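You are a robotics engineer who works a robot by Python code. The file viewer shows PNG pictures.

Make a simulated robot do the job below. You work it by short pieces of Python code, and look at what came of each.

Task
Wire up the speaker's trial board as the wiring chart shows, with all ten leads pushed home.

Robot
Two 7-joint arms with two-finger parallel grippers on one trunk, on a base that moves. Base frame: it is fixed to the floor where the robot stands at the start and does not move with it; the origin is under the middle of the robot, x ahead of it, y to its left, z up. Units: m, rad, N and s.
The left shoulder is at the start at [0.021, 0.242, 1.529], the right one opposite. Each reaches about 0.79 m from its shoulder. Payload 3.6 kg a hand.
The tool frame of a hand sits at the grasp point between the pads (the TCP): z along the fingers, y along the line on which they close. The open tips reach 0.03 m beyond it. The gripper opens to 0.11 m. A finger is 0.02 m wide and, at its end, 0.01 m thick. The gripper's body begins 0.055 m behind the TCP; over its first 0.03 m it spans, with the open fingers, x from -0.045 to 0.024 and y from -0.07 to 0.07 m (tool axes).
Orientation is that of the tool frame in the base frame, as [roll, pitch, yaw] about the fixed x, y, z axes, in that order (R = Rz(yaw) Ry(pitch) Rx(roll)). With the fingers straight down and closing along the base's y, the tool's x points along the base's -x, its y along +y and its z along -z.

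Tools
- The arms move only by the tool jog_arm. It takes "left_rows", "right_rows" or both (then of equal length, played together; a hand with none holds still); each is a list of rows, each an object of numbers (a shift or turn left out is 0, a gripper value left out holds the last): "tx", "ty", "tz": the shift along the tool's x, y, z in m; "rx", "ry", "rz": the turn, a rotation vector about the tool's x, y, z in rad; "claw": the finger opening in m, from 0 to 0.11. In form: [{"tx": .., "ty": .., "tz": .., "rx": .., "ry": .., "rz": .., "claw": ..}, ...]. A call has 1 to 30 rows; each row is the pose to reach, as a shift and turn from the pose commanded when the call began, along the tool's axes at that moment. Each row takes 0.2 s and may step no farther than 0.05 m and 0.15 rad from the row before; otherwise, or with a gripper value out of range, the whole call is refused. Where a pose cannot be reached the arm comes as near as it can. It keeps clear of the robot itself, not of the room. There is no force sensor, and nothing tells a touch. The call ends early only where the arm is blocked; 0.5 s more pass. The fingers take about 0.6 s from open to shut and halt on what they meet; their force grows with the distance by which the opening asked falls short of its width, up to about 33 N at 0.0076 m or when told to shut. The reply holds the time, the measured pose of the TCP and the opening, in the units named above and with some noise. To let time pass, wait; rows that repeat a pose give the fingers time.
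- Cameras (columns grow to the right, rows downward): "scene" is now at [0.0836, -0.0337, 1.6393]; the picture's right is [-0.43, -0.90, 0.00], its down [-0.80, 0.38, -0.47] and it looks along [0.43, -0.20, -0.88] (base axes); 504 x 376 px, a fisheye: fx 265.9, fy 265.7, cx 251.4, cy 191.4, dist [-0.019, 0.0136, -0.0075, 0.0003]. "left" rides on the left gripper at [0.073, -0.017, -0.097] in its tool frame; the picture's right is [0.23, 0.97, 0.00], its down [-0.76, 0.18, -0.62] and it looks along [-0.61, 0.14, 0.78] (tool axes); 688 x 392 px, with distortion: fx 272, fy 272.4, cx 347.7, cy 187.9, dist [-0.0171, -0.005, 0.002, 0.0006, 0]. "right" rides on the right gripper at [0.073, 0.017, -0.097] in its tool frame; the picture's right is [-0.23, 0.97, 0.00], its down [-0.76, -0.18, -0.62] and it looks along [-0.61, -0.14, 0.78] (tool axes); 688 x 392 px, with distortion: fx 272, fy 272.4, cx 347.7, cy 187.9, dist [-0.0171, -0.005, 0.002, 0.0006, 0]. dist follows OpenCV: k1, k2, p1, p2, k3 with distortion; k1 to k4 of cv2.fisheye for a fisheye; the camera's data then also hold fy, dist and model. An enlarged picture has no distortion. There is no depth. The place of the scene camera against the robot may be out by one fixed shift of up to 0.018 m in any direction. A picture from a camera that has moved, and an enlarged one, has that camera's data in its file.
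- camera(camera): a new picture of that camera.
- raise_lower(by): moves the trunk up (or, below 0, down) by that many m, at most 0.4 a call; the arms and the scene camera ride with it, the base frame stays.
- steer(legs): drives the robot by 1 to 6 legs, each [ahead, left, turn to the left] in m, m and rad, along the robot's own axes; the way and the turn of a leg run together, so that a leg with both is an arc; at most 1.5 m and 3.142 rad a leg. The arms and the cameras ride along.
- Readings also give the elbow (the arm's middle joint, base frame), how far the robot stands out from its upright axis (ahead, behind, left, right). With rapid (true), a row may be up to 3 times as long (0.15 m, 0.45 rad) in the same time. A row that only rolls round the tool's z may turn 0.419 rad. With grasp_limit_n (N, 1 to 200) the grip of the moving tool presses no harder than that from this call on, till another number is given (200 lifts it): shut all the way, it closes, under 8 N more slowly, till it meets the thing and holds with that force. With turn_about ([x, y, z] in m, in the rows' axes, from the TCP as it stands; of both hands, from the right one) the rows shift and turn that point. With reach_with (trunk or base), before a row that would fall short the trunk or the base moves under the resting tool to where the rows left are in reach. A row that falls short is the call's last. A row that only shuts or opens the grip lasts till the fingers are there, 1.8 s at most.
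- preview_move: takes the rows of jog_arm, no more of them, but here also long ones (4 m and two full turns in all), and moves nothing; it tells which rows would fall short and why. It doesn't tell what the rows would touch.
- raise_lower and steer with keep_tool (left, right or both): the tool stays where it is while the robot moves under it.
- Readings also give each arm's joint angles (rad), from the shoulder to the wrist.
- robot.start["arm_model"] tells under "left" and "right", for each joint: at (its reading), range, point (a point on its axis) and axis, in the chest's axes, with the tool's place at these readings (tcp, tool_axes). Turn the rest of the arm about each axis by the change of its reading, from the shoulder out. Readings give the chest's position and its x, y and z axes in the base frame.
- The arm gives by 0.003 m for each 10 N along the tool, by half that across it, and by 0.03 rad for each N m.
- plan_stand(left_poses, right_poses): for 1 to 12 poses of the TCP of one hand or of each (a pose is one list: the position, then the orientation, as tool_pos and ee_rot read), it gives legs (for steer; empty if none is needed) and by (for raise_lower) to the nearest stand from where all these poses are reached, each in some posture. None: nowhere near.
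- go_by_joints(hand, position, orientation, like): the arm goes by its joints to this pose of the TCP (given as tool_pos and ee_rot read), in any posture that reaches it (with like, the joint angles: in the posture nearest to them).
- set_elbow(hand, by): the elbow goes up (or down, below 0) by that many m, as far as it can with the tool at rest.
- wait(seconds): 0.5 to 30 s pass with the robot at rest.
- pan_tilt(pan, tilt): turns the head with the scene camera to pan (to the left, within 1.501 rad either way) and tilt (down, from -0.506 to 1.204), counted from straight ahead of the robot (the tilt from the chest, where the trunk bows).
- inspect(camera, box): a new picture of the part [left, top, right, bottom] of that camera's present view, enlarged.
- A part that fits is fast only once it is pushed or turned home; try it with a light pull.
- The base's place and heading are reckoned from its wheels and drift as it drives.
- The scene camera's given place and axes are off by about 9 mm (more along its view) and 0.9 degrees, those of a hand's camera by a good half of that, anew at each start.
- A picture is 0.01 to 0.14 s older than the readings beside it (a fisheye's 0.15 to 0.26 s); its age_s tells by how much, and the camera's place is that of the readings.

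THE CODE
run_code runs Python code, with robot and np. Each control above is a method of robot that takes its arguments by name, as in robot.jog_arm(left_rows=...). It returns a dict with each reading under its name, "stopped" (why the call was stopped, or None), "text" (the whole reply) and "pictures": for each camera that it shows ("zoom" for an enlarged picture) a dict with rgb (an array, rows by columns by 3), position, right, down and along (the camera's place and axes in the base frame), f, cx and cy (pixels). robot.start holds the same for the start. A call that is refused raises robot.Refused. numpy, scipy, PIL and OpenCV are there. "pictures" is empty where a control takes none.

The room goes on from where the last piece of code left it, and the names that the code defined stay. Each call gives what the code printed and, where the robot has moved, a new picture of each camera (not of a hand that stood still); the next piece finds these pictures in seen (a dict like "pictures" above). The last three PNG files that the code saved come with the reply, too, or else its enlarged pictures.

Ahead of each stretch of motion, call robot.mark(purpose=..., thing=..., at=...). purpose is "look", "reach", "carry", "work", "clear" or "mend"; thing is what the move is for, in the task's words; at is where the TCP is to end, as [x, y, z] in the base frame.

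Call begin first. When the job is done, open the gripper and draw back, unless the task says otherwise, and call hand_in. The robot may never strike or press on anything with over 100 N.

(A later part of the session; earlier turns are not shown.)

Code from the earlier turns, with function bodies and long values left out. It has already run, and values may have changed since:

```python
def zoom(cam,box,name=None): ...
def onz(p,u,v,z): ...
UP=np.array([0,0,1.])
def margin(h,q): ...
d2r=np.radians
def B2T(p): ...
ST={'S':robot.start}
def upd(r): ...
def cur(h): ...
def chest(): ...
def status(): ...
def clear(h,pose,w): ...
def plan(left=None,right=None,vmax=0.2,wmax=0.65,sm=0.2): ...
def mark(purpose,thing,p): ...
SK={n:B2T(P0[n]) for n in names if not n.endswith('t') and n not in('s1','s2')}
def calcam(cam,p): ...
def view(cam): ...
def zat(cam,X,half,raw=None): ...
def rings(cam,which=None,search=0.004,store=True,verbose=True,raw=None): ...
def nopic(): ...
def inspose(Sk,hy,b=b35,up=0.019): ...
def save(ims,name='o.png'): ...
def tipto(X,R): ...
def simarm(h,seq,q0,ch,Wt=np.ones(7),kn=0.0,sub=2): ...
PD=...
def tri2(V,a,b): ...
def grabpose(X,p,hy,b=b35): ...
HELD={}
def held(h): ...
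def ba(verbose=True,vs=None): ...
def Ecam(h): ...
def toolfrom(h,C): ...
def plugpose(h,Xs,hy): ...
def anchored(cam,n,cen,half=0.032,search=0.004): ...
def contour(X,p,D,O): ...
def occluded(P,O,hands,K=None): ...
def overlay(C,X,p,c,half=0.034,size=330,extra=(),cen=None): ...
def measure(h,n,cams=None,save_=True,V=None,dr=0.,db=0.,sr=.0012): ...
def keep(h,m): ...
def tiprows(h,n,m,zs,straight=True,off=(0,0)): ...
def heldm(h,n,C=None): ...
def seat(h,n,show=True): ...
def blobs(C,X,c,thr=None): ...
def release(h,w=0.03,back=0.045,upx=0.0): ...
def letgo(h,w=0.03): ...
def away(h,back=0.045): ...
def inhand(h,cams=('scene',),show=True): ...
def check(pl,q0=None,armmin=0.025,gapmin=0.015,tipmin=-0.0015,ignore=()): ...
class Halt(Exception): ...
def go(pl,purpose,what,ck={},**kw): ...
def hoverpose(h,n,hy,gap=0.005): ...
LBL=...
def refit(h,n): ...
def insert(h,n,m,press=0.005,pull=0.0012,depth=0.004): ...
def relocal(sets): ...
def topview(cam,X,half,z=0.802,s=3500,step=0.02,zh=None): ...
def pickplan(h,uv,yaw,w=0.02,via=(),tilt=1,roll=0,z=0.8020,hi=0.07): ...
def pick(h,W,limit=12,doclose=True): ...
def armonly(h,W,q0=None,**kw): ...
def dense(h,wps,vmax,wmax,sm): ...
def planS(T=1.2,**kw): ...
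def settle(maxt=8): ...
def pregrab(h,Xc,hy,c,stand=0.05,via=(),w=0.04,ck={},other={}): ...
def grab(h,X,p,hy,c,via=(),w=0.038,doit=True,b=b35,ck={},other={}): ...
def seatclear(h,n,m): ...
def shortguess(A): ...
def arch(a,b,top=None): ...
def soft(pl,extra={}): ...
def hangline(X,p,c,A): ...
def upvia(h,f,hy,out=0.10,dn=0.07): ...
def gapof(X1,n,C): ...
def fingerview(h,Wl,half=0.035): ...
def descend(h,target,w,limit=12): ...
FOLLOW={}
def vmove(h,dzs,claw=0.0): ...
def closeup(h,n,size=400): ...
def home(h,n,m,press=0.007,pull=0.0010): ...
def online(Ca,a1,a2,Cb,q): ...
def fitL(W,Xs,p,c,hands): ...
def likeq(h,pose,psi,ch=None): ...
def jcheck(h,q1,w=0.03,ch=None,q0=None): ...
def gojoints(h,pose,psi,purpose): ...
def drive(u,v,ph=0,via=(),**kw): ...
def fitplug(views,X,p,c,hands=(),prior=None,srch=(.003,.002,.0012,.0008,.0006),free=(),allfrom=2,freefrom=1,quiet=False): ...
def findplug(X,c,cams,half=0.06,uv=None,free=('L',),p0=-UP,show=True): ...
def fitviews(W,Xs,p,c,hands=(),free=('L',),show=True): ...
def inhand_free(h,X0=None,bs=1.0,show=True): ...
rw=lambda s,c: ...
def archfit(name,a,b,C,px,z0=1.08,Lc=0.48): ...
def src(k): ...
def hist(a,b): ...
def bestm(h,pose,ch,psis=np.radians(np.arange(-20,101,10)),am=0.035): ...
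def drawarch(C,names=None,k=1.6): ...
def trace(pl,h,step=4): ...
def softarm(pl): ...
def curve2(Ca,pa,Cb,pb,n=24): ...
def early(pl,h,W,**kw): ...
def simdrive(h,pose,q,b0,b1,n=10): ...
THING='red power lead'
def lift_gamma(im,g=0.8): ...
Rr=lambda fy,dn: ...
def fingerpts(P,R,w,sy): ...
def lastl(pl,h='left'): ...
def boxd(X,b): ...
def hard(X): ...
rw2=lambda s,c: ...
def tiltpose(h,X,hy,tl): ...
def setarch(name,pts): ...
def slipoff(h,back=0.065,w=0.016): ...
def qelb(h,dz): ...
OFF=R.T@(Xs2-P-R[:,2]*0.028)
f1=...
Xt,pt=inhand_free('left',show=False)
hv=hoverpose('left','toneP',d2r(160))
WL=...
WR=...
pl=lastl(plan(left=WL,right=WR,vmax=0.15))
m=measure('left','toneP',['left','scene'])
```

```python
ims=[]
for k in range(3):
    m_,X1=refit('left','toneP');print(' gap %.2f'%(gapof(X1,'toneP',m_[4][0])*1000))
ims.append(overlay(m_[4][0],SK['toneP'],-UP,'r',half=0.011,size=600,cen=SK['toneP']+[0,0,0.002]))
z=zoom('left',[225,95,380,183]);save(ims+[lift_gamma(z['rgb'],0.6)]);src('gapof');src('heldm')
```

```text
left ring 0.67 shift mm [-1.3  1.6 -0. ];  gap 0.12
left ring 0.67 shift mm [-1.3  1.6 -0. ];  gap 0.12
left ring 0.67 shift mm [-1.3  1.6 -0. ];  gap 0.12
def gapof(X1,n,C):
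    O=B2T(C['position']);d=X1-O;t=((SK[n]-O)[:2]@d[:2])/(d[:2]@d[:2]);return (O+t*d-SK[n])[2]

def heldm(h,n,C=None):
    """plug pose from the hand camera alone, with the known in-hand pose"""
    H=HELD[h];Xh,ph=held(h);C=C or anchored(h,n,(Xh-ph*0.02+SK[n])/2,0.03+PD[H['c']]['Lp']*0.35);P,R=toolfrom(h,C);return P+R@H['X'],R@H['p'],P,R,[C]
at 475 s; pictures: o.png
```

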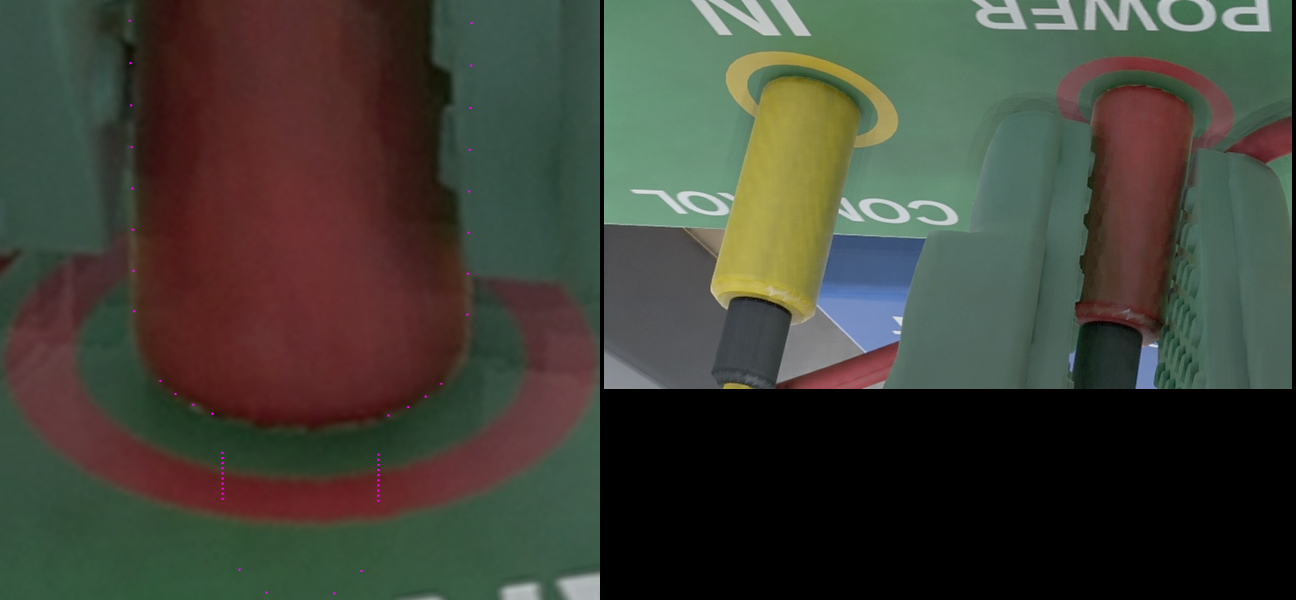

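```python
mark('work',THING+' into '+LBL['toneP'],cur('left')[0])
i0=closeup('left','toneP');vmove('left',[-0.004,-0.008,-0.010]);i1=closeup('left','toneP');vmove('left',[0.006,0.0105]);i2=closeup('left','toneP');save([i0,i1,i2])
```

```text
left ring 0.66 shift mm [-1.3  1.6 -0.1];  gap 0.10
left ring 0.67 shift mm [-1.5  1.3 -0.4];  gap -0.04
left ring 0.67 shift mm [-0.6  0.7  0.1];  gap 0.11
at 476 s; pictures: scene, o.png
```

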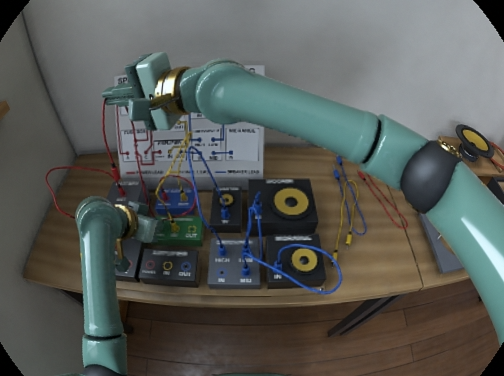

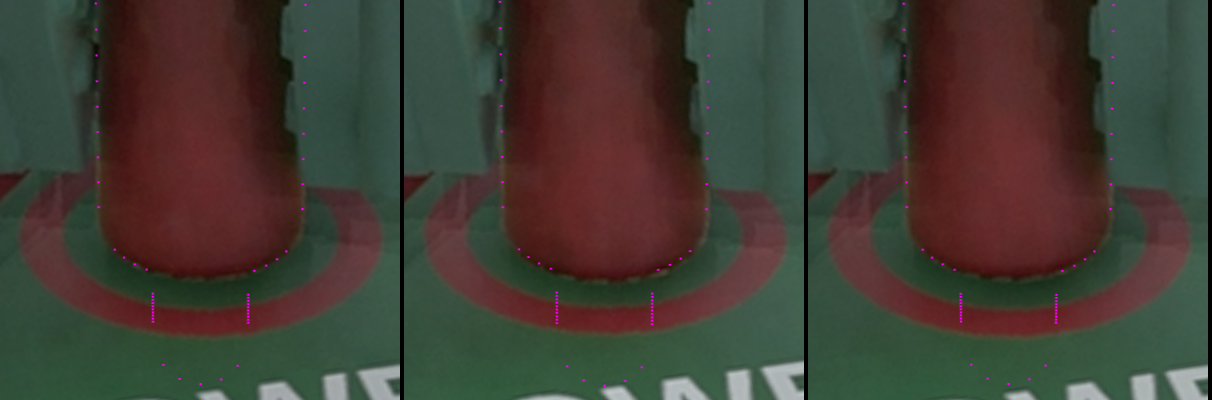

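```python
P,R=cur('right');f2=findplug(P+R[:,2]*0.028+R@OFF,'r',['scene','right'],half=0.04,show=False)
letgo('left',0.022)
g=grabpose(*f2,d2r(148),d2r(36));ap=g[1][:,2]*[1,1,0.4];ap/=np.linalg.norm(ap)
P,R=cur('left');via=[(P+[-0.055,0.015,0.035],R,0.022,0.7),(np.array([0.475,0.09,0.99]),inspose(P,d2r(152))[1],0.032)]
pl=plan(left=via+[(g[0]-ap*0.048,g[1],0.036)]);soft(pl,{'hang':hangline(*f2,'r','right')[:14]})
go(pl,'reach',THING,dict(ignore=['toneP']))
f2=findplug(f2[0]-f2[1]*0.014,'r',['left','right'],half=0.04,p0=f2[1])
```

```text
{'L': 28.2}
plug [0.5493 0.0832 1.0417] [-0.099  0.053 -0.994] [84, 84] 0.95 ray gap 0.7 mm
left width 0.0214 t 477.1
left soft {'recO-toneI': '0.006@0', 'bat-fI': '0.028@2', 'recP-A': '0.001@5', 'hang': '0.030@0'}
left OK 12 rows tip:0.005/tone@0 finger:0.006/plug_toneI@0 body:0.035/plug_fI@0 | arm (0.117, 'amp') margin 0.13 j6 err 0.0000 q [ 0.64  0.64 -0.03  2.2   2.16 -2.65  1.2 ] E [0.28 0.25 1.05]
gap 0.072
left end err mm [-0.6  0.2 -0.5] deg [0.11 0.01 0.02] w 0.0353
{'L': 27.86}
plug [0.5502 0.0817 1.0439] [-0.075  0.06  -0.995] [85, 74] 0.88 ray gap 1.8 mm
at 480 s; pictures: scene, left, o.png
```

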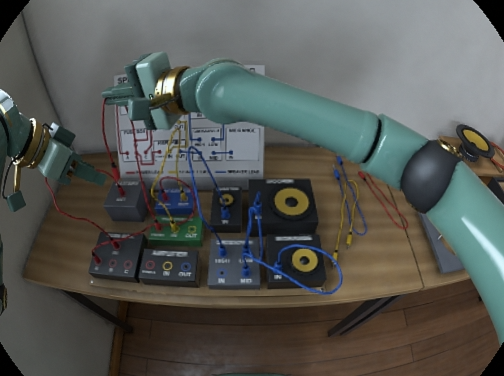

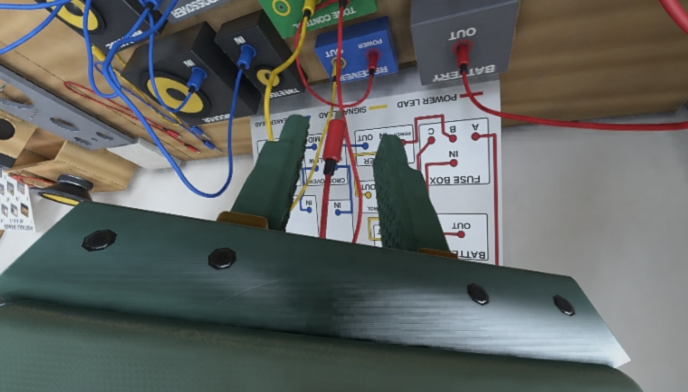

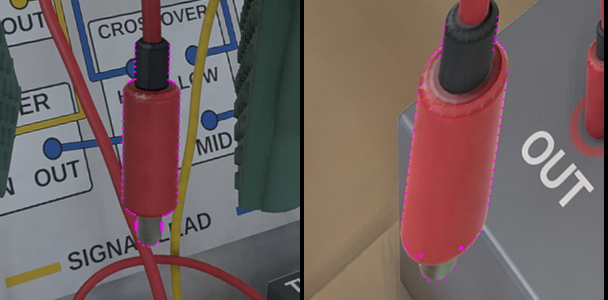

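```python
grab('left',*f2,d2r(148),'r',w=0.036,b=d2r(36));Xt,pt=inhand_free('left',show=False);print(HELD['left'])
HELD['left'].update(X=(Xt*0.35+HELD['left']['X']*0.65)*[1,0,1],p=pt)
def slipoff(h,fy,doit=True):
    P,R=cur(h);tip=P+R[:,2]*0.028;zh=np.array([np.cos(d2r(fy)),np.sin(d2r(fy)),0])
    pl=plan(**{h:[(*tipto(tip-UP*0.008,Rr(fy,38)),0.0),(*tipto(tip-zh*0.008-UP*0.008,Rr(fy,52)),0.03,0.5),(*tipto(tip-zh*0.055+UP*0.015,Rr(fy,58)),0.032,0.6)]},wmax=0.72)
    if not doit: return check(pl)
    go(pl,'clear',THING)
slipoff('right',76)
save([zoom('scene',[50,30,230,250])['rgb']])
```

```text
left OK 10 rows  | arm (0.161, 'sill') margin 0.32 j4 err 0.0000 q [ 0.66  0.59 -0.16  2.11  1.84 -2.42  0.97] E [0.28 0.24 1.04]
gap 0.047
left end err mm [ 1.4  1.  -0.8] deg [-0.35  0.08 -0.09] w 0.0102
{'L': 26.68, 'Lp': 10.38}
in hand [ 0.0109 -0.      0.0375] [ 0.584 -0.002  0.812] [51] 0.64 tip corner above shoulder 6.6 mm
{'X': array([ 0.0119, -0.    ,  0.0347]), 'p': array([0.5878, 0.    , 0.809 ]), 'c': 'r'}
right OK 14 rows  | arm (0.249, 'plug_mid') margin 0.17 j2 err 0.0000 q [ 1.92 -0.17 -1.44  0.91  2.27 -1.47  1.77] E [ 0.41 -0.33  1.32]
gap 0.045
right end err mm [-3.1  2.2 -0.3] deg [ 0.16 -0.1   0.08] w 0.0318
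at 487 s; pictures: scene, right, left, o.png
```

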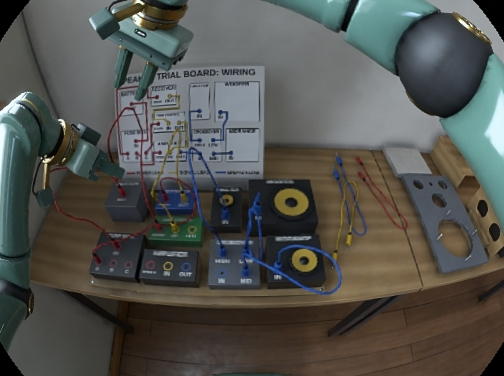

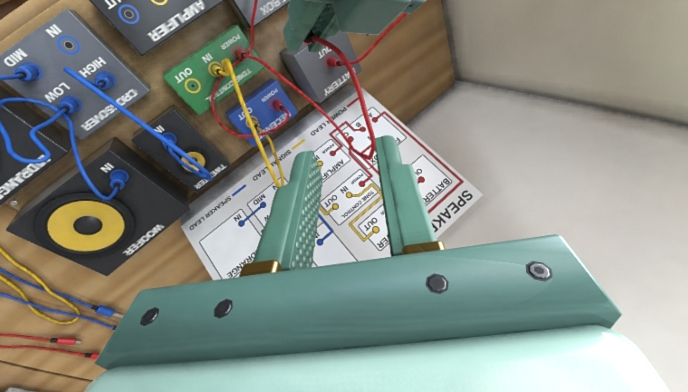

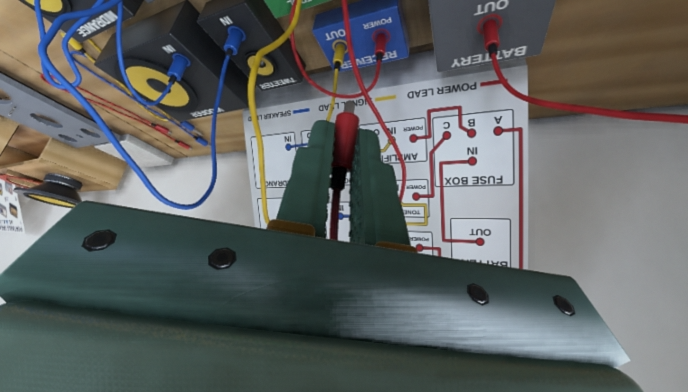

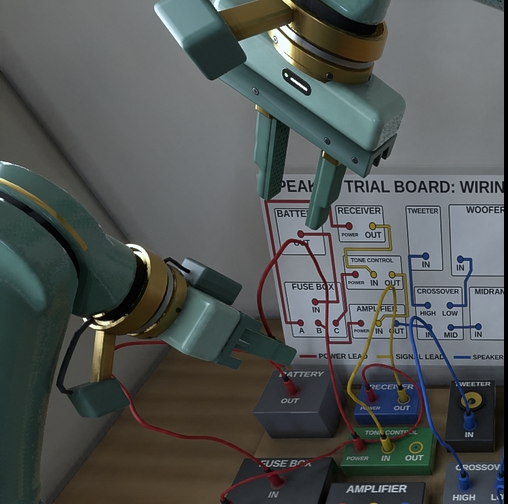

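```python
save([topview('scene',(0.66,-0.47),0.17,s=3000,zh=0.14)[:,200:900]],'z1.png')
setarch('recP-A',[[0.664,0.057,0.885],[0.665,0.04,0.91],[0.645,-0.01,0.91],[0.61,-0.03,0.89],[0.585,0.0,0.875],[0.582,0.055,0.87],[0.545,0.10,0.89],[0.495,0.15,0.915],[0.468,0.185,0.915],[0.463,0.198,0.885]])
hv=hoverpose('left','C',d2r(165))
Wp=pickplan('right',(0.64,-0.4215),-14,w=0.014,hi=0.025)
WR=[(np.array([0.58,-0.17,1.23]),Rr(76,64),0.02),(np.array([0.60,-0.37,1.08]),Rr(76,76),0.016),(Wp[0][0]+[-0.005,0.0,0.05],Wp[0][1],0.014),Wp[0]+(0.5,)]
WL=[(*plugpose('left',[0.485,0.09,1.0],d2r(146)),0),(*plugpose('left',[0.457,0.108,0.92],d2r(156)),0),(hv[0]+[-0.002,0,0.012],hv[1],0),(*hv,0,0.5)]
pl=lastl(plan(left=WL,right=WR,vmax=0.18));check(pl);soft(pl);trace(pl,'left',4)
```

```text
recP-A length 0.440
right OK 25 rows tip:0.025/table@24 body:0.039/wooc@24 | arm (0.143, 'wooc') margin 0.24 j2 err 0.0000 q [ 1.33  0.47 -1.65  0.97  1.84 -1.42  1.19] E [ 0.39 -0.53  1.15]
left OK 25 rows tip:0.020/fuse@24 finger:0.035/plug_fI@24 | arm (0.162, 'plug_A') margin 0.14 j4 err 0.0000 q [-0.12  0.11  0.23  2.26  0.94 -1.78  0.22] E [0.08 0.11 0.94]
gap 0.070
right soft {}
left soft {'bat-fI': '0.025@18', 'recP-A': '0.030@18'}
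0 [0.56 0.08 1.06] [ 0.65  0.6  -0.16  2.1   1.82 -2.38  0.94] E [0.28 0.24 1.04] m0.41
4 [0.55 0.08 1.05] [ 0.59  0.6  -0.11  2.15  1.81 -2.37  0.92] E [0.27 0.24 1.03] m0.36
8 [0.51 0.09 1.02] [ 0.34  0.54  0.05  2.3   1.72 -2.31  0.79] E [0.21 0.23 1.  ] m0.22
12 [0.48 0.1  0.97] [ 0.09  0.36  0.2   2.38  1.49 -2.21  0.57] E [0.15 0.18 0.96] m0.14
16 [0.47 0.11 0.91] [-0.06  0.18  0.24  2.34  1.14 -1.98  0.33] E [0.1  0.13 0.94] m0.17
20 [0.47 0.11 0.88] [-0.12  0.11  0.23  2.27  0.96 -1.81  0.23] E [0.08 0.11 0.94] m0.24
24 [0.47 0.11 0.87] [-0.12  0.11  0.23  2.26  0.94 -1.78  0.22] E [0.08 0.11 0.94] m0.25
24 [0.47 0.11 0.87] [-0.12  0.11  0.23  2.26  0.94 -1.78  0.22] E [0.08 0.11 0.94] m0.25
at 487 s; pictures: z1.png
```

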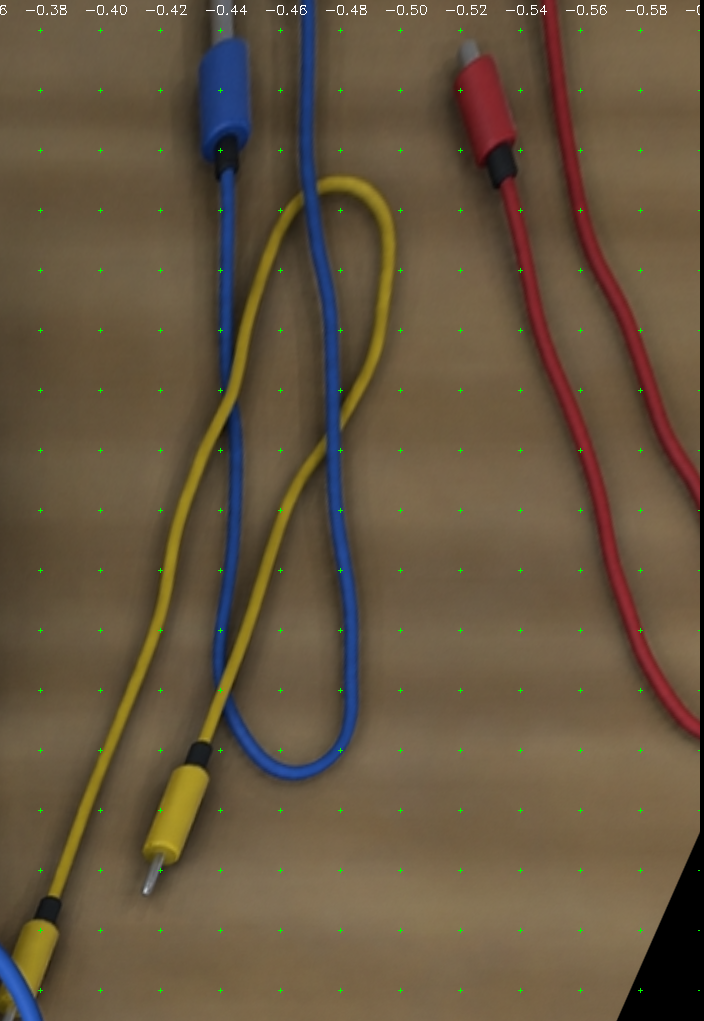

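```python
Wp=pickplan('right',(0.643,-0.4232),-10,w=0.014,hi=0.025)
WR=[(np.array([0.58,-0.17,1.23]),Rr(76,64),0.02),(np.array([0.60,-0.37,1.08]),Rr(78,76),0.016),(Wp[0][0]+[-0.005,0.0,0.05],Wp[0][1],0.014),Wp[0]+(0.5,)]
pl=lastl(plan(left=WL,right=WR,vmax=0.18));go(pl,'carry',THING+' to FUSE BOX C');status()
if ST['S']['left_grip_width']<0.008: raise Halt('plug lost')
m=measure('left','C',['left','scene']);seatclear('left','C',m)
save([fingerview('right',Wp[1])],'z1.png')
```

```text
right OK 25 rows tip:0.025/table@24 | arm (0.144, 'wooc') margin 0.24 j2 err 0.0000 q [ 1.33  0.46 -1.63  0.95  1.84 -1.43  1.1 ] E [ 0.39 -0.53  1.15]
left OK 25 rows tip:0.020/fuse@24 finger:0.035/plug_fI@24 | arm (0.162, 'plug_A') margin 0.14 j4 err 0.0000 q [-0.12  0.11  0.23  2.26  0.94 -1.78  0.22] E [0.08 0.11 0.94]
gap 0.070
right end err mm [ 0.  -4.2  4.2] deg [-0.1  -0.07 -0.02] w 0.0158
left end err mm [ 0.9 -0.2  0.3] deg [ 0.19 -0.17 -0.24] w 0.0102
t 492.8 chest [ 0.1002 -0.173   1.2471] ypr [-0.3  5.7  0. ] out [0.636, 0.319, 0.378, 0.427]
left [0.4534 0.1166 0.8969] z [ 0.567 -0.148 -0.81 ] x [-0.781  0.215 -0.586] w 0.0102 q [-0.12  0.1   0.23  2.27  0.95 -1.8   0.22] E [0.083 0.106 0.939]
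right [ 0.6426 -0.4273  0.8592] z [ 0.018 -0.005 -1.   ] x [-0.985  0.174 -0.019] w 0.0158 q [ 1.33  0.48 -1.62  0.98  1.83 -1.45  1.12] E [ 0.39  -0.539  1.147]
left ring 0.91 shift mm [-1.   0.5  0.6]; scene ring 0.68 shift mm [-0.  -0.2  0. ]; 
 hand only tip [-0.46  0.92  5.57] | all tip [-0.42  0.91  5.61] shoulder [-0.5   0.86 15.41] p [ 0.008  0.005 -1.   ] [48, 11] 0.56 inhand [ 0.0115 -0.0002  0.0356] b 35.5
at home: {'tip': (0.0053, 'fuse'), 'finger': (0.0192, 'amp'), 'body': (0.0452, 'plug_A'), 'cam': (0.1025, 'fuse'), 'wrist': (0.1077, 'plug_A')}
at 493 s; pictures: scene, right, left, o.png, z1.png
```

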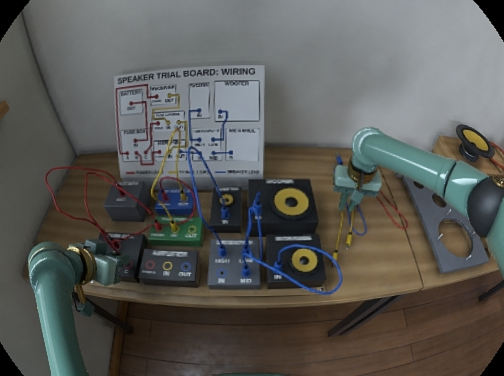

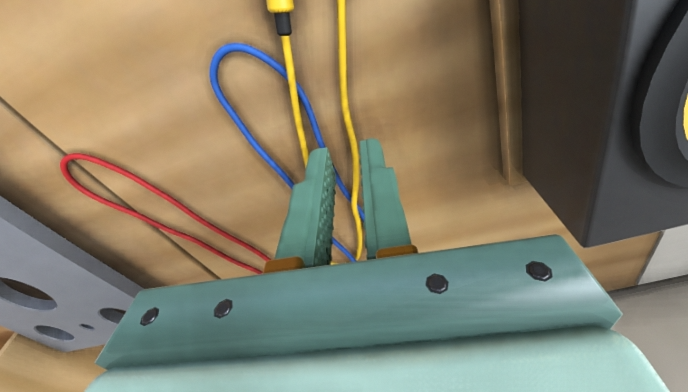

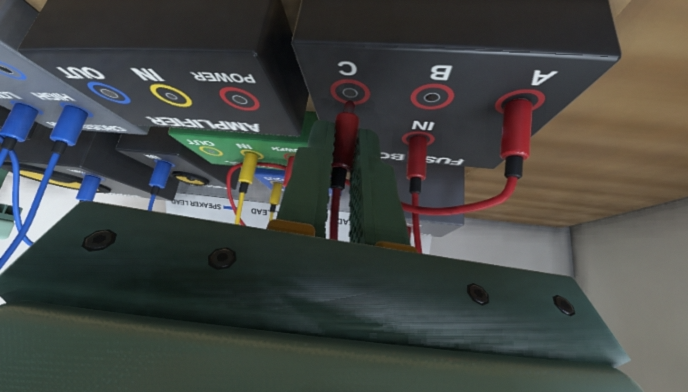

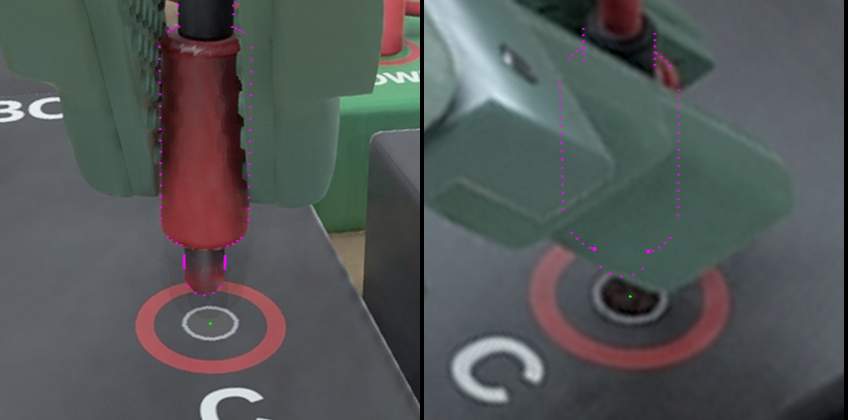

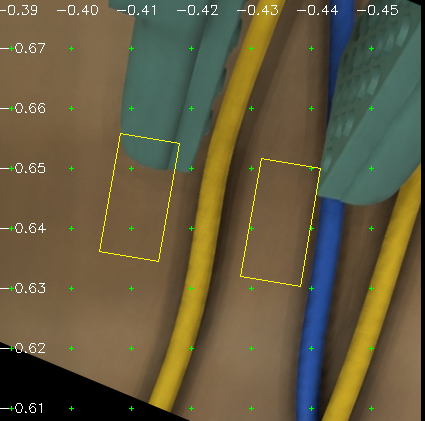

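```python
insert('left','C',m);status()
save([zoom('scene',[40,110,240,300])['rgb']],'z1.png')
```

```text
left ring 0.82 shift mm [-0.8  0.6 -0.5]; 
 entered: tip [ 0.68 -0.17 -3.4 ] slip [-0.03  0.04 -0.07]
left ring 0.68 shift mm [-0.8 -0.   0.7]; 
 pressed: gap -0.30 slip [-0.04  0.   -0.06]
left ring 0.68 shift mm [-0.3 -1.4  0.6]; 
 pulled: gap -0.23
C HOME
t 496.3 chest [ 0.1013 -0.1729  1.2462] ypr [-0.3  5.7  0. ] out [0.636, 0.319, 0.377, 0.428]
left [0.4545 0.1167 0.8805] z [ 0.562 -0.152 -0.813] x [-0.787  0.207 -0.582] w 0.0102 q [-0.13  0.09  0.23  2.23  0.92 -1.74  0.18] E [0.077 0.106 0.937]
right [ 0.6431 -0.4262  0.8589] z [ 0.015 -0.006 -1.   ] x [-0.984  0.175 -0.016] w 0.0144 q [ 1.35  0.48 -1.66  0.98  1.85 -1.44  1.12] E [ 0.394 -0.533  1.15 ]
at 496 s; pictures: scene, left, o.png, z1.png
```

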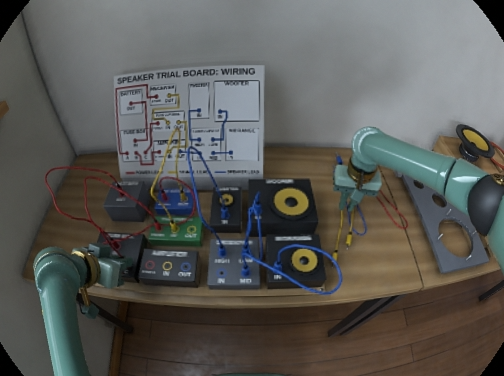

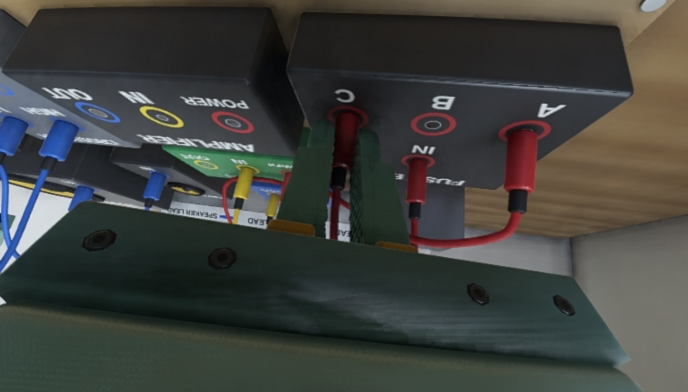

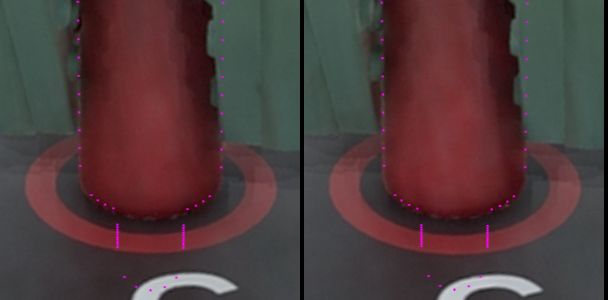

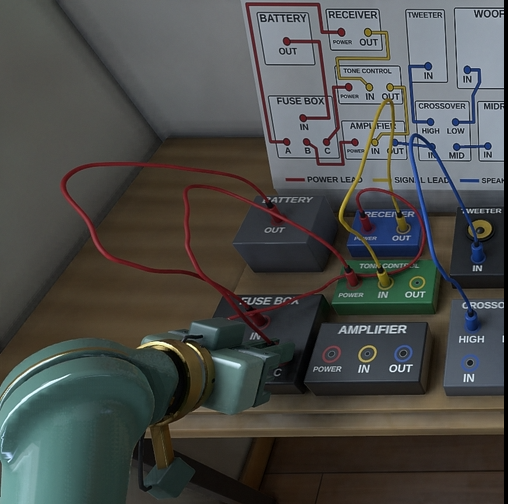

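```python
Cz=calcam('scene',zoom('scene',[40,110,240,300]))
archfit('toneP-C','toneP','C',Cz,[(347,266),(330,243),(290,215),(240,194),(200,185),(186,195),(187,235),(200,270),(235,305),(262,335)],z0=1.06)
archfit('recO-toneI','recO','toneI',Cz,[(399,214),(393,185),(394,140),(393,108),(388,100),(378,120),(362,170),(344,215),(347,232),(368,252),(381,268)])
letgo('left')
P,R=cur('left');wait_l=inspose([0.452,0.022,0.945],d2r(138))
pl=plan(left=[(P+[-0.045,0.012,0.02],R,0.03,0.7),(*inspose([0.425,0.07,0.905],d2r(148)),0.036),(*wait_l,0.036)]);soft(pl)
go(pl,'clear',THING,dict(ignore=['C']))
THING='yellow signal lead'
descend('right',(Wp[1][0]+[0,0.0008,0.0003],Wp[1][1]),0.011)
P,R=cur('right')
W1=[(P+[-0.003,0.0,0.04],R,0,0.6),(*tipto([0.59,-0.43,0.92],Rr(76,80)),0,0.6),(*tipto([0.565,-0.445,1.04],Rr(64,56)),0,0.7)]
go(plan(right=W1,vmax=0.18),'carry',THING);status()
save([zoom('scene',[300,130,430,290])['rgb']])
```

```text
toneP-C [[0.572, 0.064, 0.931], [0.568, 0.097, 0.99], [0.547, 0.123, 1.049], [0.5, 0.119, 1.08], [0.454, 0.102, 1.055], [0.446, 0.092, 0.989], [0.455, 0.102, 0.932]]
recO-toneI [[0.672, 0.004, 0.929], [0.687, -0.009, 0.995], [0.669, -0.021, 1.057], [0.618, -0.021, 1.074], [0.571, -0.007, 1.046], [0.551, 0.022, 0.988], [0.56, 0.019, 0.931]]
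left width 0.0301 t 497.1
left soft {'bat-fI': '0.030@0', 'recP-A': '0.028@0', 'toneP-C': '0.002@10'}
left OK 11 rows tip:0.006/fuse@0 finger:0.020/amp@0 | arm (0.149, 'plug_A') margin 0.07 j4 err 0.0000 q [ 0.1   0.32 -0.    2.42  1.48 -2.23  0.53] E [0.15 0.17 0.95]
gap 0.382
left end err mm [-0.2 -1.5  0.7] deg [0.14 0.11 0.09] w 0.0353
right width 0.0032 t 501.7
right OK 16 rows tip:0.001/table@0 finger:0.023/table@0 body:0.030/woo@0 | arm (0.123, 'wooc') margin 0.70 j5 err 0.0000 q [ 1.49  1.19 -1.42  1.81  2.17 -1.25  1.32] E [ 0.26 -0.69  1.22]
gap 0.377
right end err mm [ 2.3 -1.3 -1. ] deg [-0.02  0.33  0.45] w 0.0032
t 505.4 chest [ 0.099  -0.173   1.2486] ypr [-0.3  5.7  0. ] out [0.53, 0.319, 0.395, 0.587]
left [0.4438 0.0277 0.9799] z [ 0.425 -0.38  -0.821] x [-0.611  0.549 -0.57 ] w 0.0353 q [ 0.1   0.3  -0.01  2.41  1.47 -2.25  0.52] E [0.153 0.16  0.951]
right [ 0.5604 -0.4604  1.0622] z [ 0.236  0.504 -0.831] x [-0.902  0.431  0.005] w 0.0032 q [ 1.48  1.18 -1.4   1.79  2.17 -1.26  1.31] E [ 0.259 -0.694  1.225]
at 505 s; pictures: scene, right, left, o.png
```

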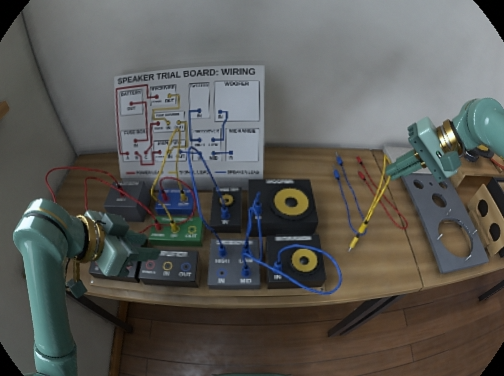

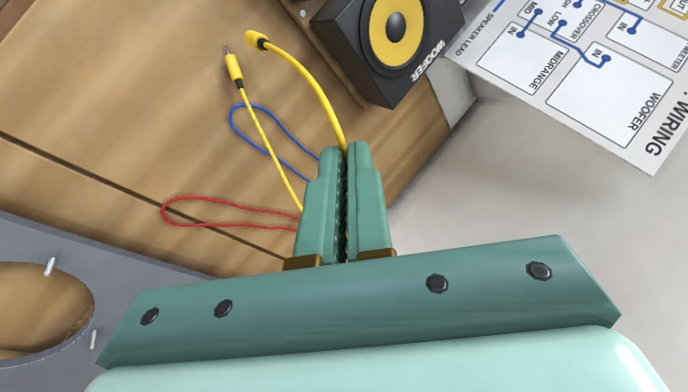

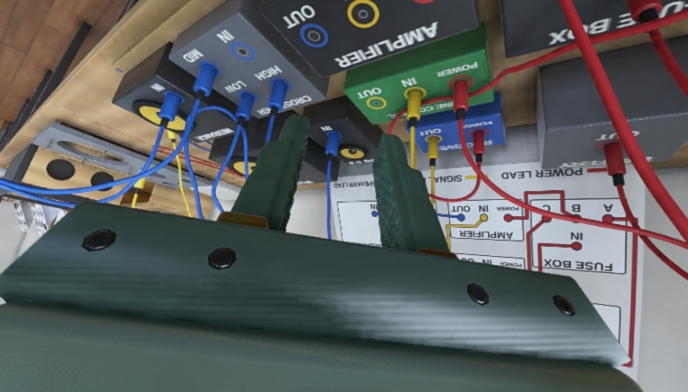

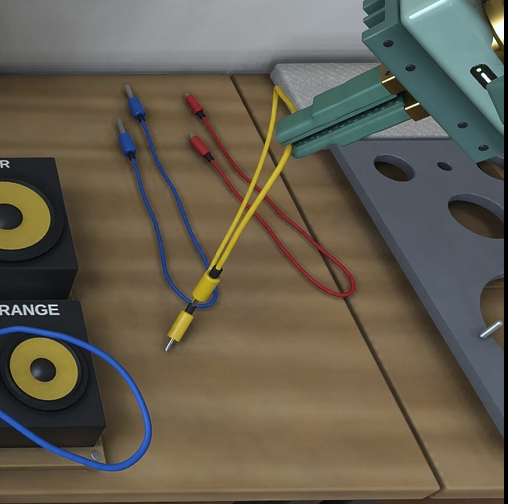

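```python
Wb=[(*tipto([0.58,-0.46,1.25],Rr(52,22)),0),(*tipto([0.57,-0.40,1.48],Rr(55,0)),0),(*tipto([0.50,-0.19,1.535],Rr(68,0)),0),(*tipto([0.465,-0.025,1.51],Rr(78,0)),0,0.8),(*tipto([0.462,-0.018,1.325],Rr(78,0)),0,0.7)]
pl=planS(right=Wb,wmax=0.74,vmax=0.22)
for dz in(0,-0.03,-0.06):
    sm=simarm('right',pl['right'],qelb('right',dz) if dz else ST['S']['right_joint angles'],chest())
    print(dz,'m %.2f'%min(margin('right',s[0]).min() for s in sm),'q6max %.2f'%max(s[0][5] for s in sm),sm[-1][0].round(2),sm[-1][1].round(2))
```

```text
0 m 0.36 q6max -0.29 [ 1.66  0.4  -1.3   2.06  0.88 -0.45  2.57] [ 0.42 -0.51  1.25]
-0.03 m 0.45 q6max -0.59 [ 1.51  0.35 -1.14  2.06  1.06 -0.59  2.36] [ 0.42 -0.5   1.21]
-0.06 m 0.46 q6max -0.75 [ 1.37  0.27 -0.99  2.06  1.17 -0.75  2.22] [ 0.41 -0.48  1.17]
at 505 s; pictures: none, as the robot has not moved
```

```python
mark('carry',THING,cur('right')[0]);upd(robot.set_elbow(hand='right',by=-0.07))
pl=planS(right=Wb,wmax=0.74,vmax=0.22);go(pl,'carry',THING);upd(robot.wait(seconds=2.5));status();nopic()
```

```text
right OK 34 rows  | arm (0.251, 'cabinet') margin 0.45 j4 err 0.0000 q [ 1.38  0.27 -0.99  2.06  1.16 -0.75  2.24] E [ 0.42 -0.48  1.17]
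gap 0.176
right end err mm [ 0.3 -1.1  1.5] deg [0.03 0.17 0.03] w 0.0032
t 517.2 chest [ 0.0978 -0.173   1.2488] ypr [-0.3  5.6 -0. ] out [0.425, 0.319, 0.393, 0.37]
left [0.4446 0.0284 0.9803] z [ 0.426 -0.381 -0.821] x [-0.612  0.547 -0.571] w 0.0353 q [ 0.1   0.3  -0.01  2.41  1.46 -2.24  0.52] E [0.149 0.159 0.948]
right [ 0.4565 -0.0465  1.3267] z [ 0.207  0.978 -0.   ] x [-0.978  0.207  0.003] w 0.0032 q [ 1.37  0.27 -0.99  2.06  1.17 -0.75  2.23] E [ 0.417 -0.479  1.174]
at 517 s; pictures: scene, right, n.png
```

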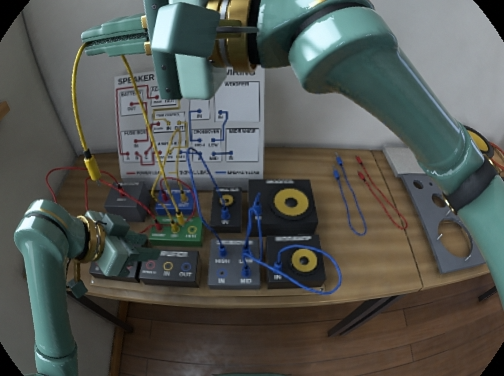

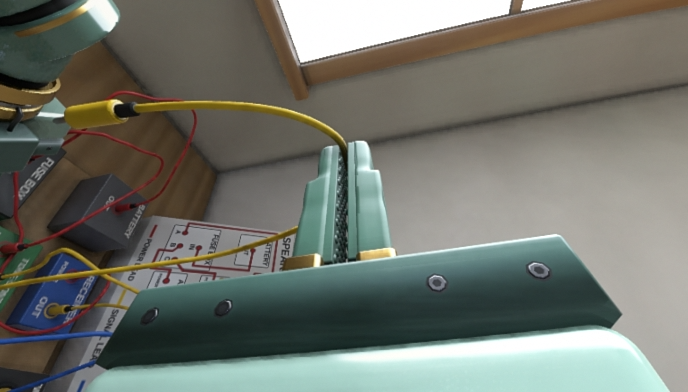

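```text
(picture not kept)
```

```python
Cs,Cl,Cr=[calcam(c,view(c)) for c in('scene','left','right')]
Xs2,e=tri2([Cs,Cr],(93,168),(93,114));P,R=cur('right');OFF=R.T@(Xs2-P-R[:,2]*0.028);print('short',Xs2,e,OFF)
X=B2T(onz(Cs,181,221,0.975));print(X)
save([Cl['rgb'],zoom('scene',[140,180,220,260])['rgb']],'z1.png')
try: f1=findplug(X,'y',['scene','left'],half=0.04)
except Halt as e: print(e)
```

```text
short [0.4123 0.0017 1.2021] 0.0003518590635919995 [ 0.0528 -0.1248  0.01  ]
[ 0.5035 -0.0393  0.975 ]
{'L': 28.36}
plug [ 0.5058 -0.0389  0.9653] [-0.013  0.015 -1.   ] [83, 62] 0.54 ray gap 0.6 mm
at 517 s; pictures: z1.png, o.png
```

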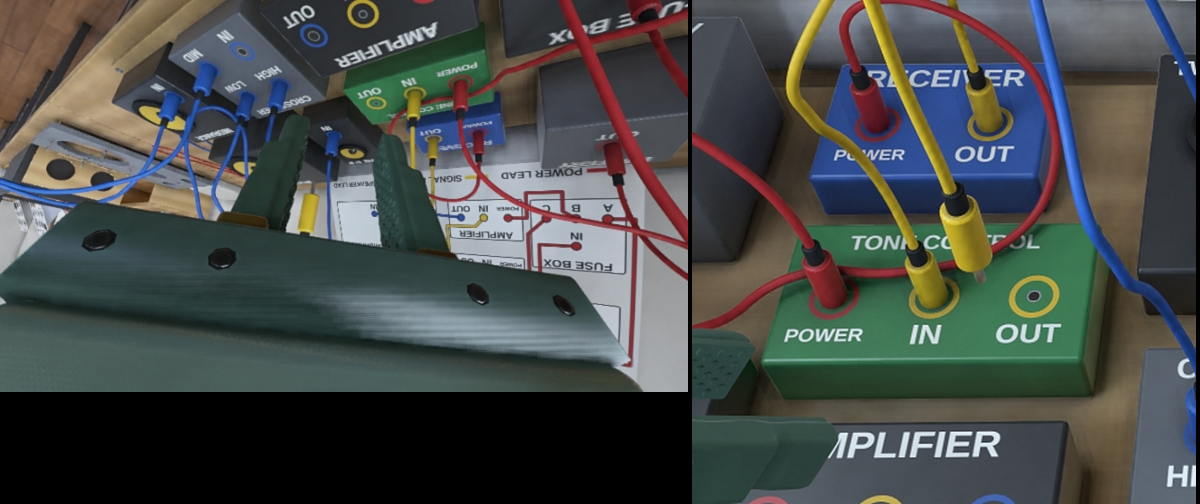

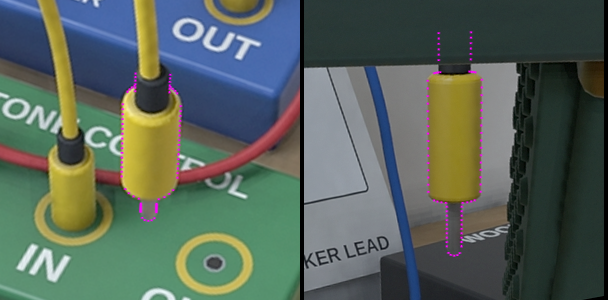

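```python
rings('left',['toneO','ampO','ampI','xI'],0.005);rings('scene',['toneO','ampO','ampI','xI','ampP'],0.005);ba()
f1=findplug(f1[0]+UP*0.014,'y',['scene','left'],half=0.04,show=False)
grab('left',*f1,d2r(142),'y',w=0.034,b=d2r(38));Xt,pt=inhand_free('left',show=False);print(HELD['left'])
Xh,ph=held('left');Vv=[calcam(c,zat(c,Xh,0.036)) for c in('left','scene')];P,R=toolfrom('left',Vv[0]);w=ST['S']['left_grip_width']
ex=[(x,(0,255,255)) for x in fingerpts(P,R,w,-1)]
save([overlay(C,P+R@Xt,R@pt,'y',half=0.028,size=560,extra=ex) for C in Vv])
```

```text
left {'toneO': (0.1, 1.2), 'ampO': (0.2, 0.9), 'ampI': (0.0, 1.0), 'xI': (0.4, 0.7)}
scene {'toneO': (0.2, 0.1), 'ampO': (0.1, 0.1), 'ampI': (0.1, 0.1), 'xI': (0.1, 0.0), 'ampP': (0.3, 0.3)}
rms 0.52 fingers 0.3 [0.0098 0.001  0.0302] {'scene': [-5.0, -4.7, 8.8, -2.1, 1.6, -1.2], 'right': [-0.4, -4.4, -3.5, 4.7, 7.3, -11.6], 'left': [3.6, 3.8, 5.7, 4.9, -7.1, -0.8]} stand [-0.291  -0.0016  0.0029  0.0001 -0.0001 -0.    ]
{'L': 28.33}
plug [ 0.5056 -0.0394  0.9653] [-0.011  0.016 -1.   ] [83, 62] 0.53 ray gap 0.5 mm
left OK 11 rows  | arm (0.171, 'plug_C') margin 0.10 j4 err 0.0000 q [ 0.31  0.17 -0.21  2.28  1.28 -2.26  0.65] E [0.21 0.12 0.95]
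gap 0.121
left end err mm [-0.7 -1.8 -0.1] deg [-0.01 -0.23 -0.15] w 0.0103
{'L': 28.05, 'Lp': 13.88}
in hand [ 0.0149 -0.0004  0.0325] [ 0.616 -0.005  0.787] [53] 0.56 tip corner above shoulder 5.0 mm
{'X': array([0.0126, 0.    , 0.0346]), 'p': array([0.6157, 0.    , 0.788 ]), 'c': 'y'}
at 520 s; pictures: scene, left, o.png
```

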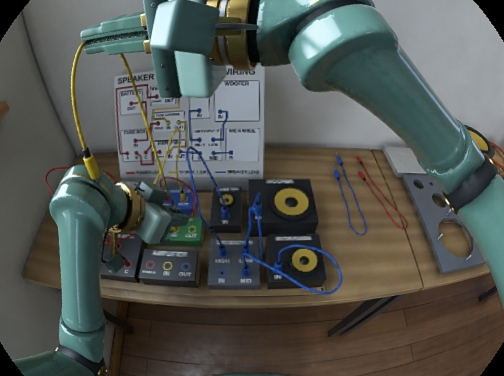

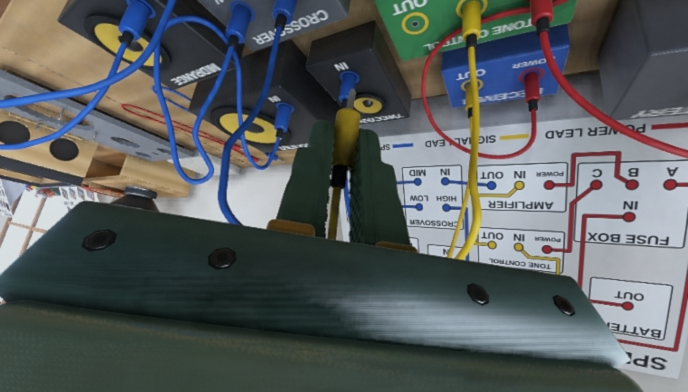

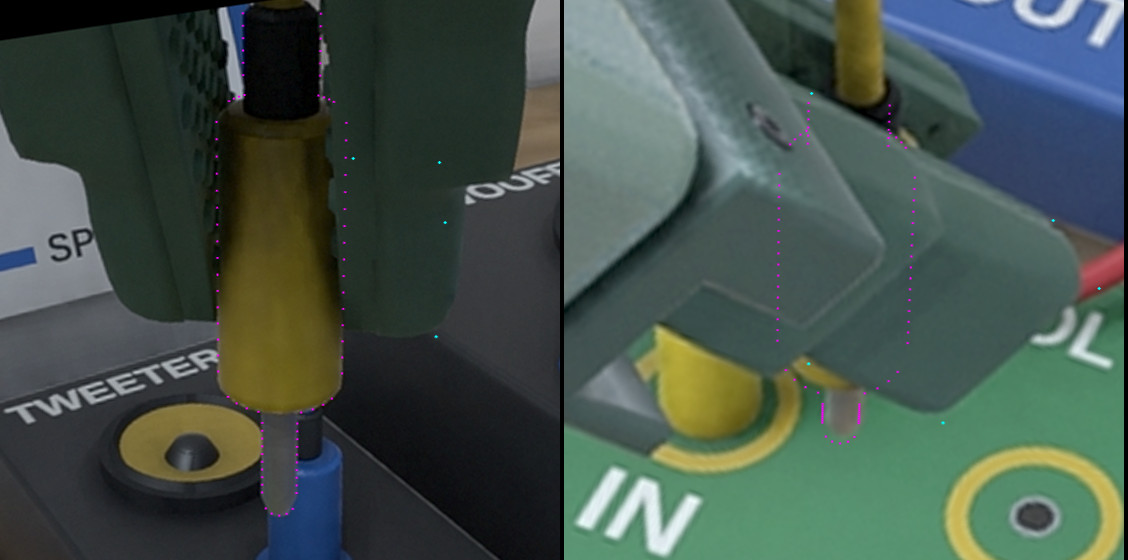

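```python
HELD['left'].update(X=np.array([0.0145,-0.0002,0.0333]),p=pt)
hv=hoverpose('left','toneO',d2r(166))
WL=[(*plugpose('left',[0.515,-0.033,0.915],d2r(156)),0),(hv[0]+[-0.008,0,0.012],hv[1],0,0.7),(*hv,0,0.4)]
WR=[(*tipto([0.50,-0.02,1.27],Rr(77,4)),0),(*tipto([0.565,-0.015,1.222],Rr(74,14)),0,0.7),(*tipto([0.575,-0.015,1.212],Rr(74,16)),0,0.4)]
pl=lastl(plan(left=WL,right=WR,vmax=0.15));soft(pl);softarm(pl)
print([round(float(np.linalg.norm(pl['right'][i][0]+pl['right'][i][1][:,2]*0.028-(pl['left'][i][0]+pl['left'][i][1]@HELD['left']['X']+UP*0.038))),3) for i in range(0,len(pl['left']),2)])
go(pl,'carry',THING+' to TONE CONTROL OUT');status()
if ST['S']['left_grip_width']<0.008: raise Halt('plug lost')
m=measure('left','toneO',['left','scene','right']);seatclear('left','toneO',m)
```

```text
right soft {}
left soft {'recO-toneI': '0.003@9', 'tw-xH': '0.004@4', 'recP-A': '0.004@11'}
right arm soft {}
left arm soft {}
[0.326, 0.321, 0.315, 0.315, 0.313, 0.312]
right OK 12 rows  | arm (0.276, 'midc') margin 0.46 j4 err 0.0000 q [ 1.43  0.27 -1.19  1.66  1.51 -0.71  1.78] E [ 0.42 -0.47  1.18]
left OK 12 rows tip:0.017/plug_toneI@11 finger:0.010/plug_toneI@10 | arm (0.127, 'amp') margin 0.22 j4 err 0.0000 q [ 0.24  0.11 -0.3   1.94  0.58 -1.66  0.61] E [0.19 0.09 0.94]
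gap 0.121
right end err mm [ 0.4  0.9 -0.7] deg [ 0.19 -0.41 -0.02] w 0.0032
left end err mm [-1.7  0.  -2.1] deg [ 0.23 -0.1  -0.06] w 0.0103
t 522.9 chest [ 0.0994 -0.1735  1.2472] ypr [-0.3  5.7  0. ] out [0.533, 0.319, 0.327, 0.365]
left [ 0.5579 -0.0271  0.8959] z [ 0.601 -0.14  -0.787] x [-0.763  0.194 -0.617] w 0.0103 q [ 0.24  0.12 -0.31  1.95  0.58 -1.66  0.61] E [0.19  0.094 0.945]
right [ 0.5679 -0.04    1.219 ] z [ 0.267  0.925 -0.271] x [-0.961  0.276 -0.006] w 0.0032 q [ 1.43  0.27 -1.18  1.67  1.51 -0.71  1.78] E [ 0.415 -0.472  1.183]
left ring 0.92 shift mm [-0.2  1.3  0.5]; scene no ring None
right no ring None

 hand only tip [-1.65  3.75  4.28] | all tip [-1.65  3.75  4.28] shoulder [-1.71  3.66 18.08] p [ 0.004  0.007 -1.   ] [47] 0.68 inhand [ 0.0145 -0.0003  0.0333] b 38.1
at home: {'tip': (0.0052, 'tone'), 'finger': (0.0016, 'plug_toneI'), 'body': (0.0375, 'plug_xH'), 'cam': (0.0351, 'amp'), 'wrist': (0.0896, 'amp')}
Traceback (most recent call last):
  File "code229", line 9, in <module>
    m=measure('left','toneO',['left','scene','right']);seatclear('left','toneO',m)
                                                       ~~~~~~~~~^^^^^^^^^^^^^^^^^^
  File "code67", line 4, in seatclear
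    if min(c[k_][0] for k_ in('finger','body','cam','wrist'))<0.004: raise Halt('tight')
                                                                     ^^^^^^^^^^^^^^^^^^^
Halt: tight
at 524 s; pictures: scene, right, left, o.png
```

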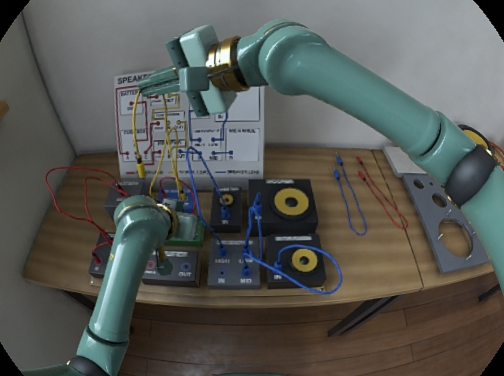

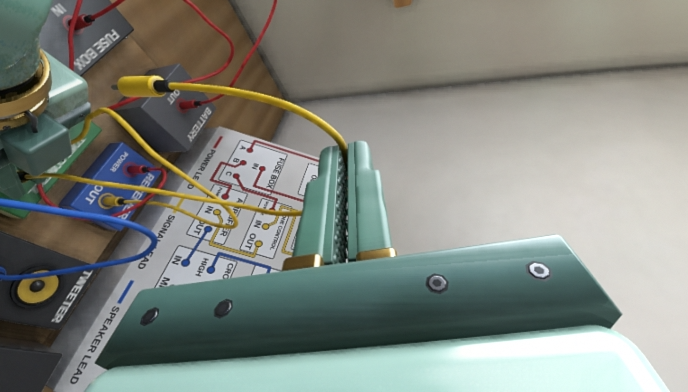

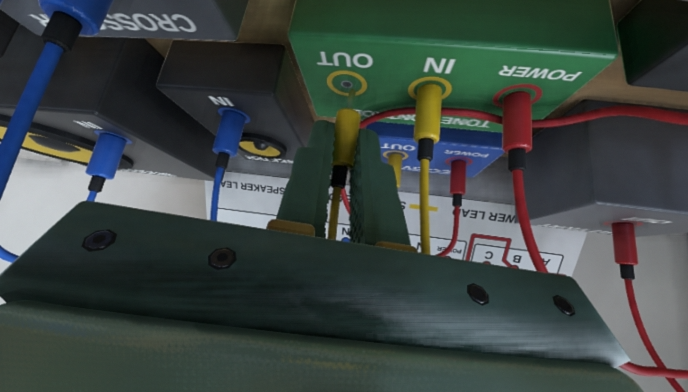

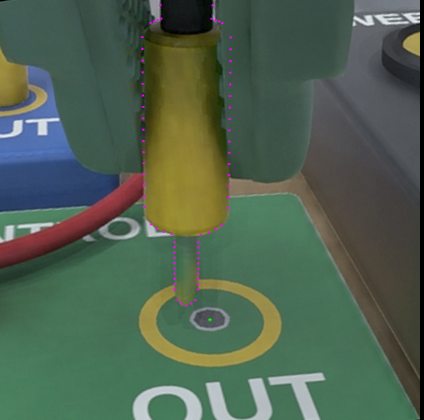

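```python
X,p,P,R,V=m;print(clear('left',(P+SK['toneO']-X,R),0.02))
FOLLOW['right']=[0,0,-0.014]
insert('left','toneO',m)
```

```text
{'tip': (0.0053, 'tone'), 'finger': (0.0065, 'plug_toneI'), 'body': (0.0375, 'plug_xH'), 'cam': (0.0351, 'amp'), 'wrist': (0.0896, 'amp')}
left ring 0.87 shift mm [-1.   0.8  1.4]; 
 entered: tip [-0.18  0.06 -3.37] slip [-0.04 -0.01 -0.08]
left ring 0.69 shift mm [ 0.4  1.6 -0.3]; 
 pressed: gap -0.21 slip [-0.    0.06 -0.03]
left ring 0.69 shift mm [-1.4  1.9  0.9]; 
 pulled: gap -0.14
toneO HOME
at 528 s; pictures: scene, right, left, o.png
```

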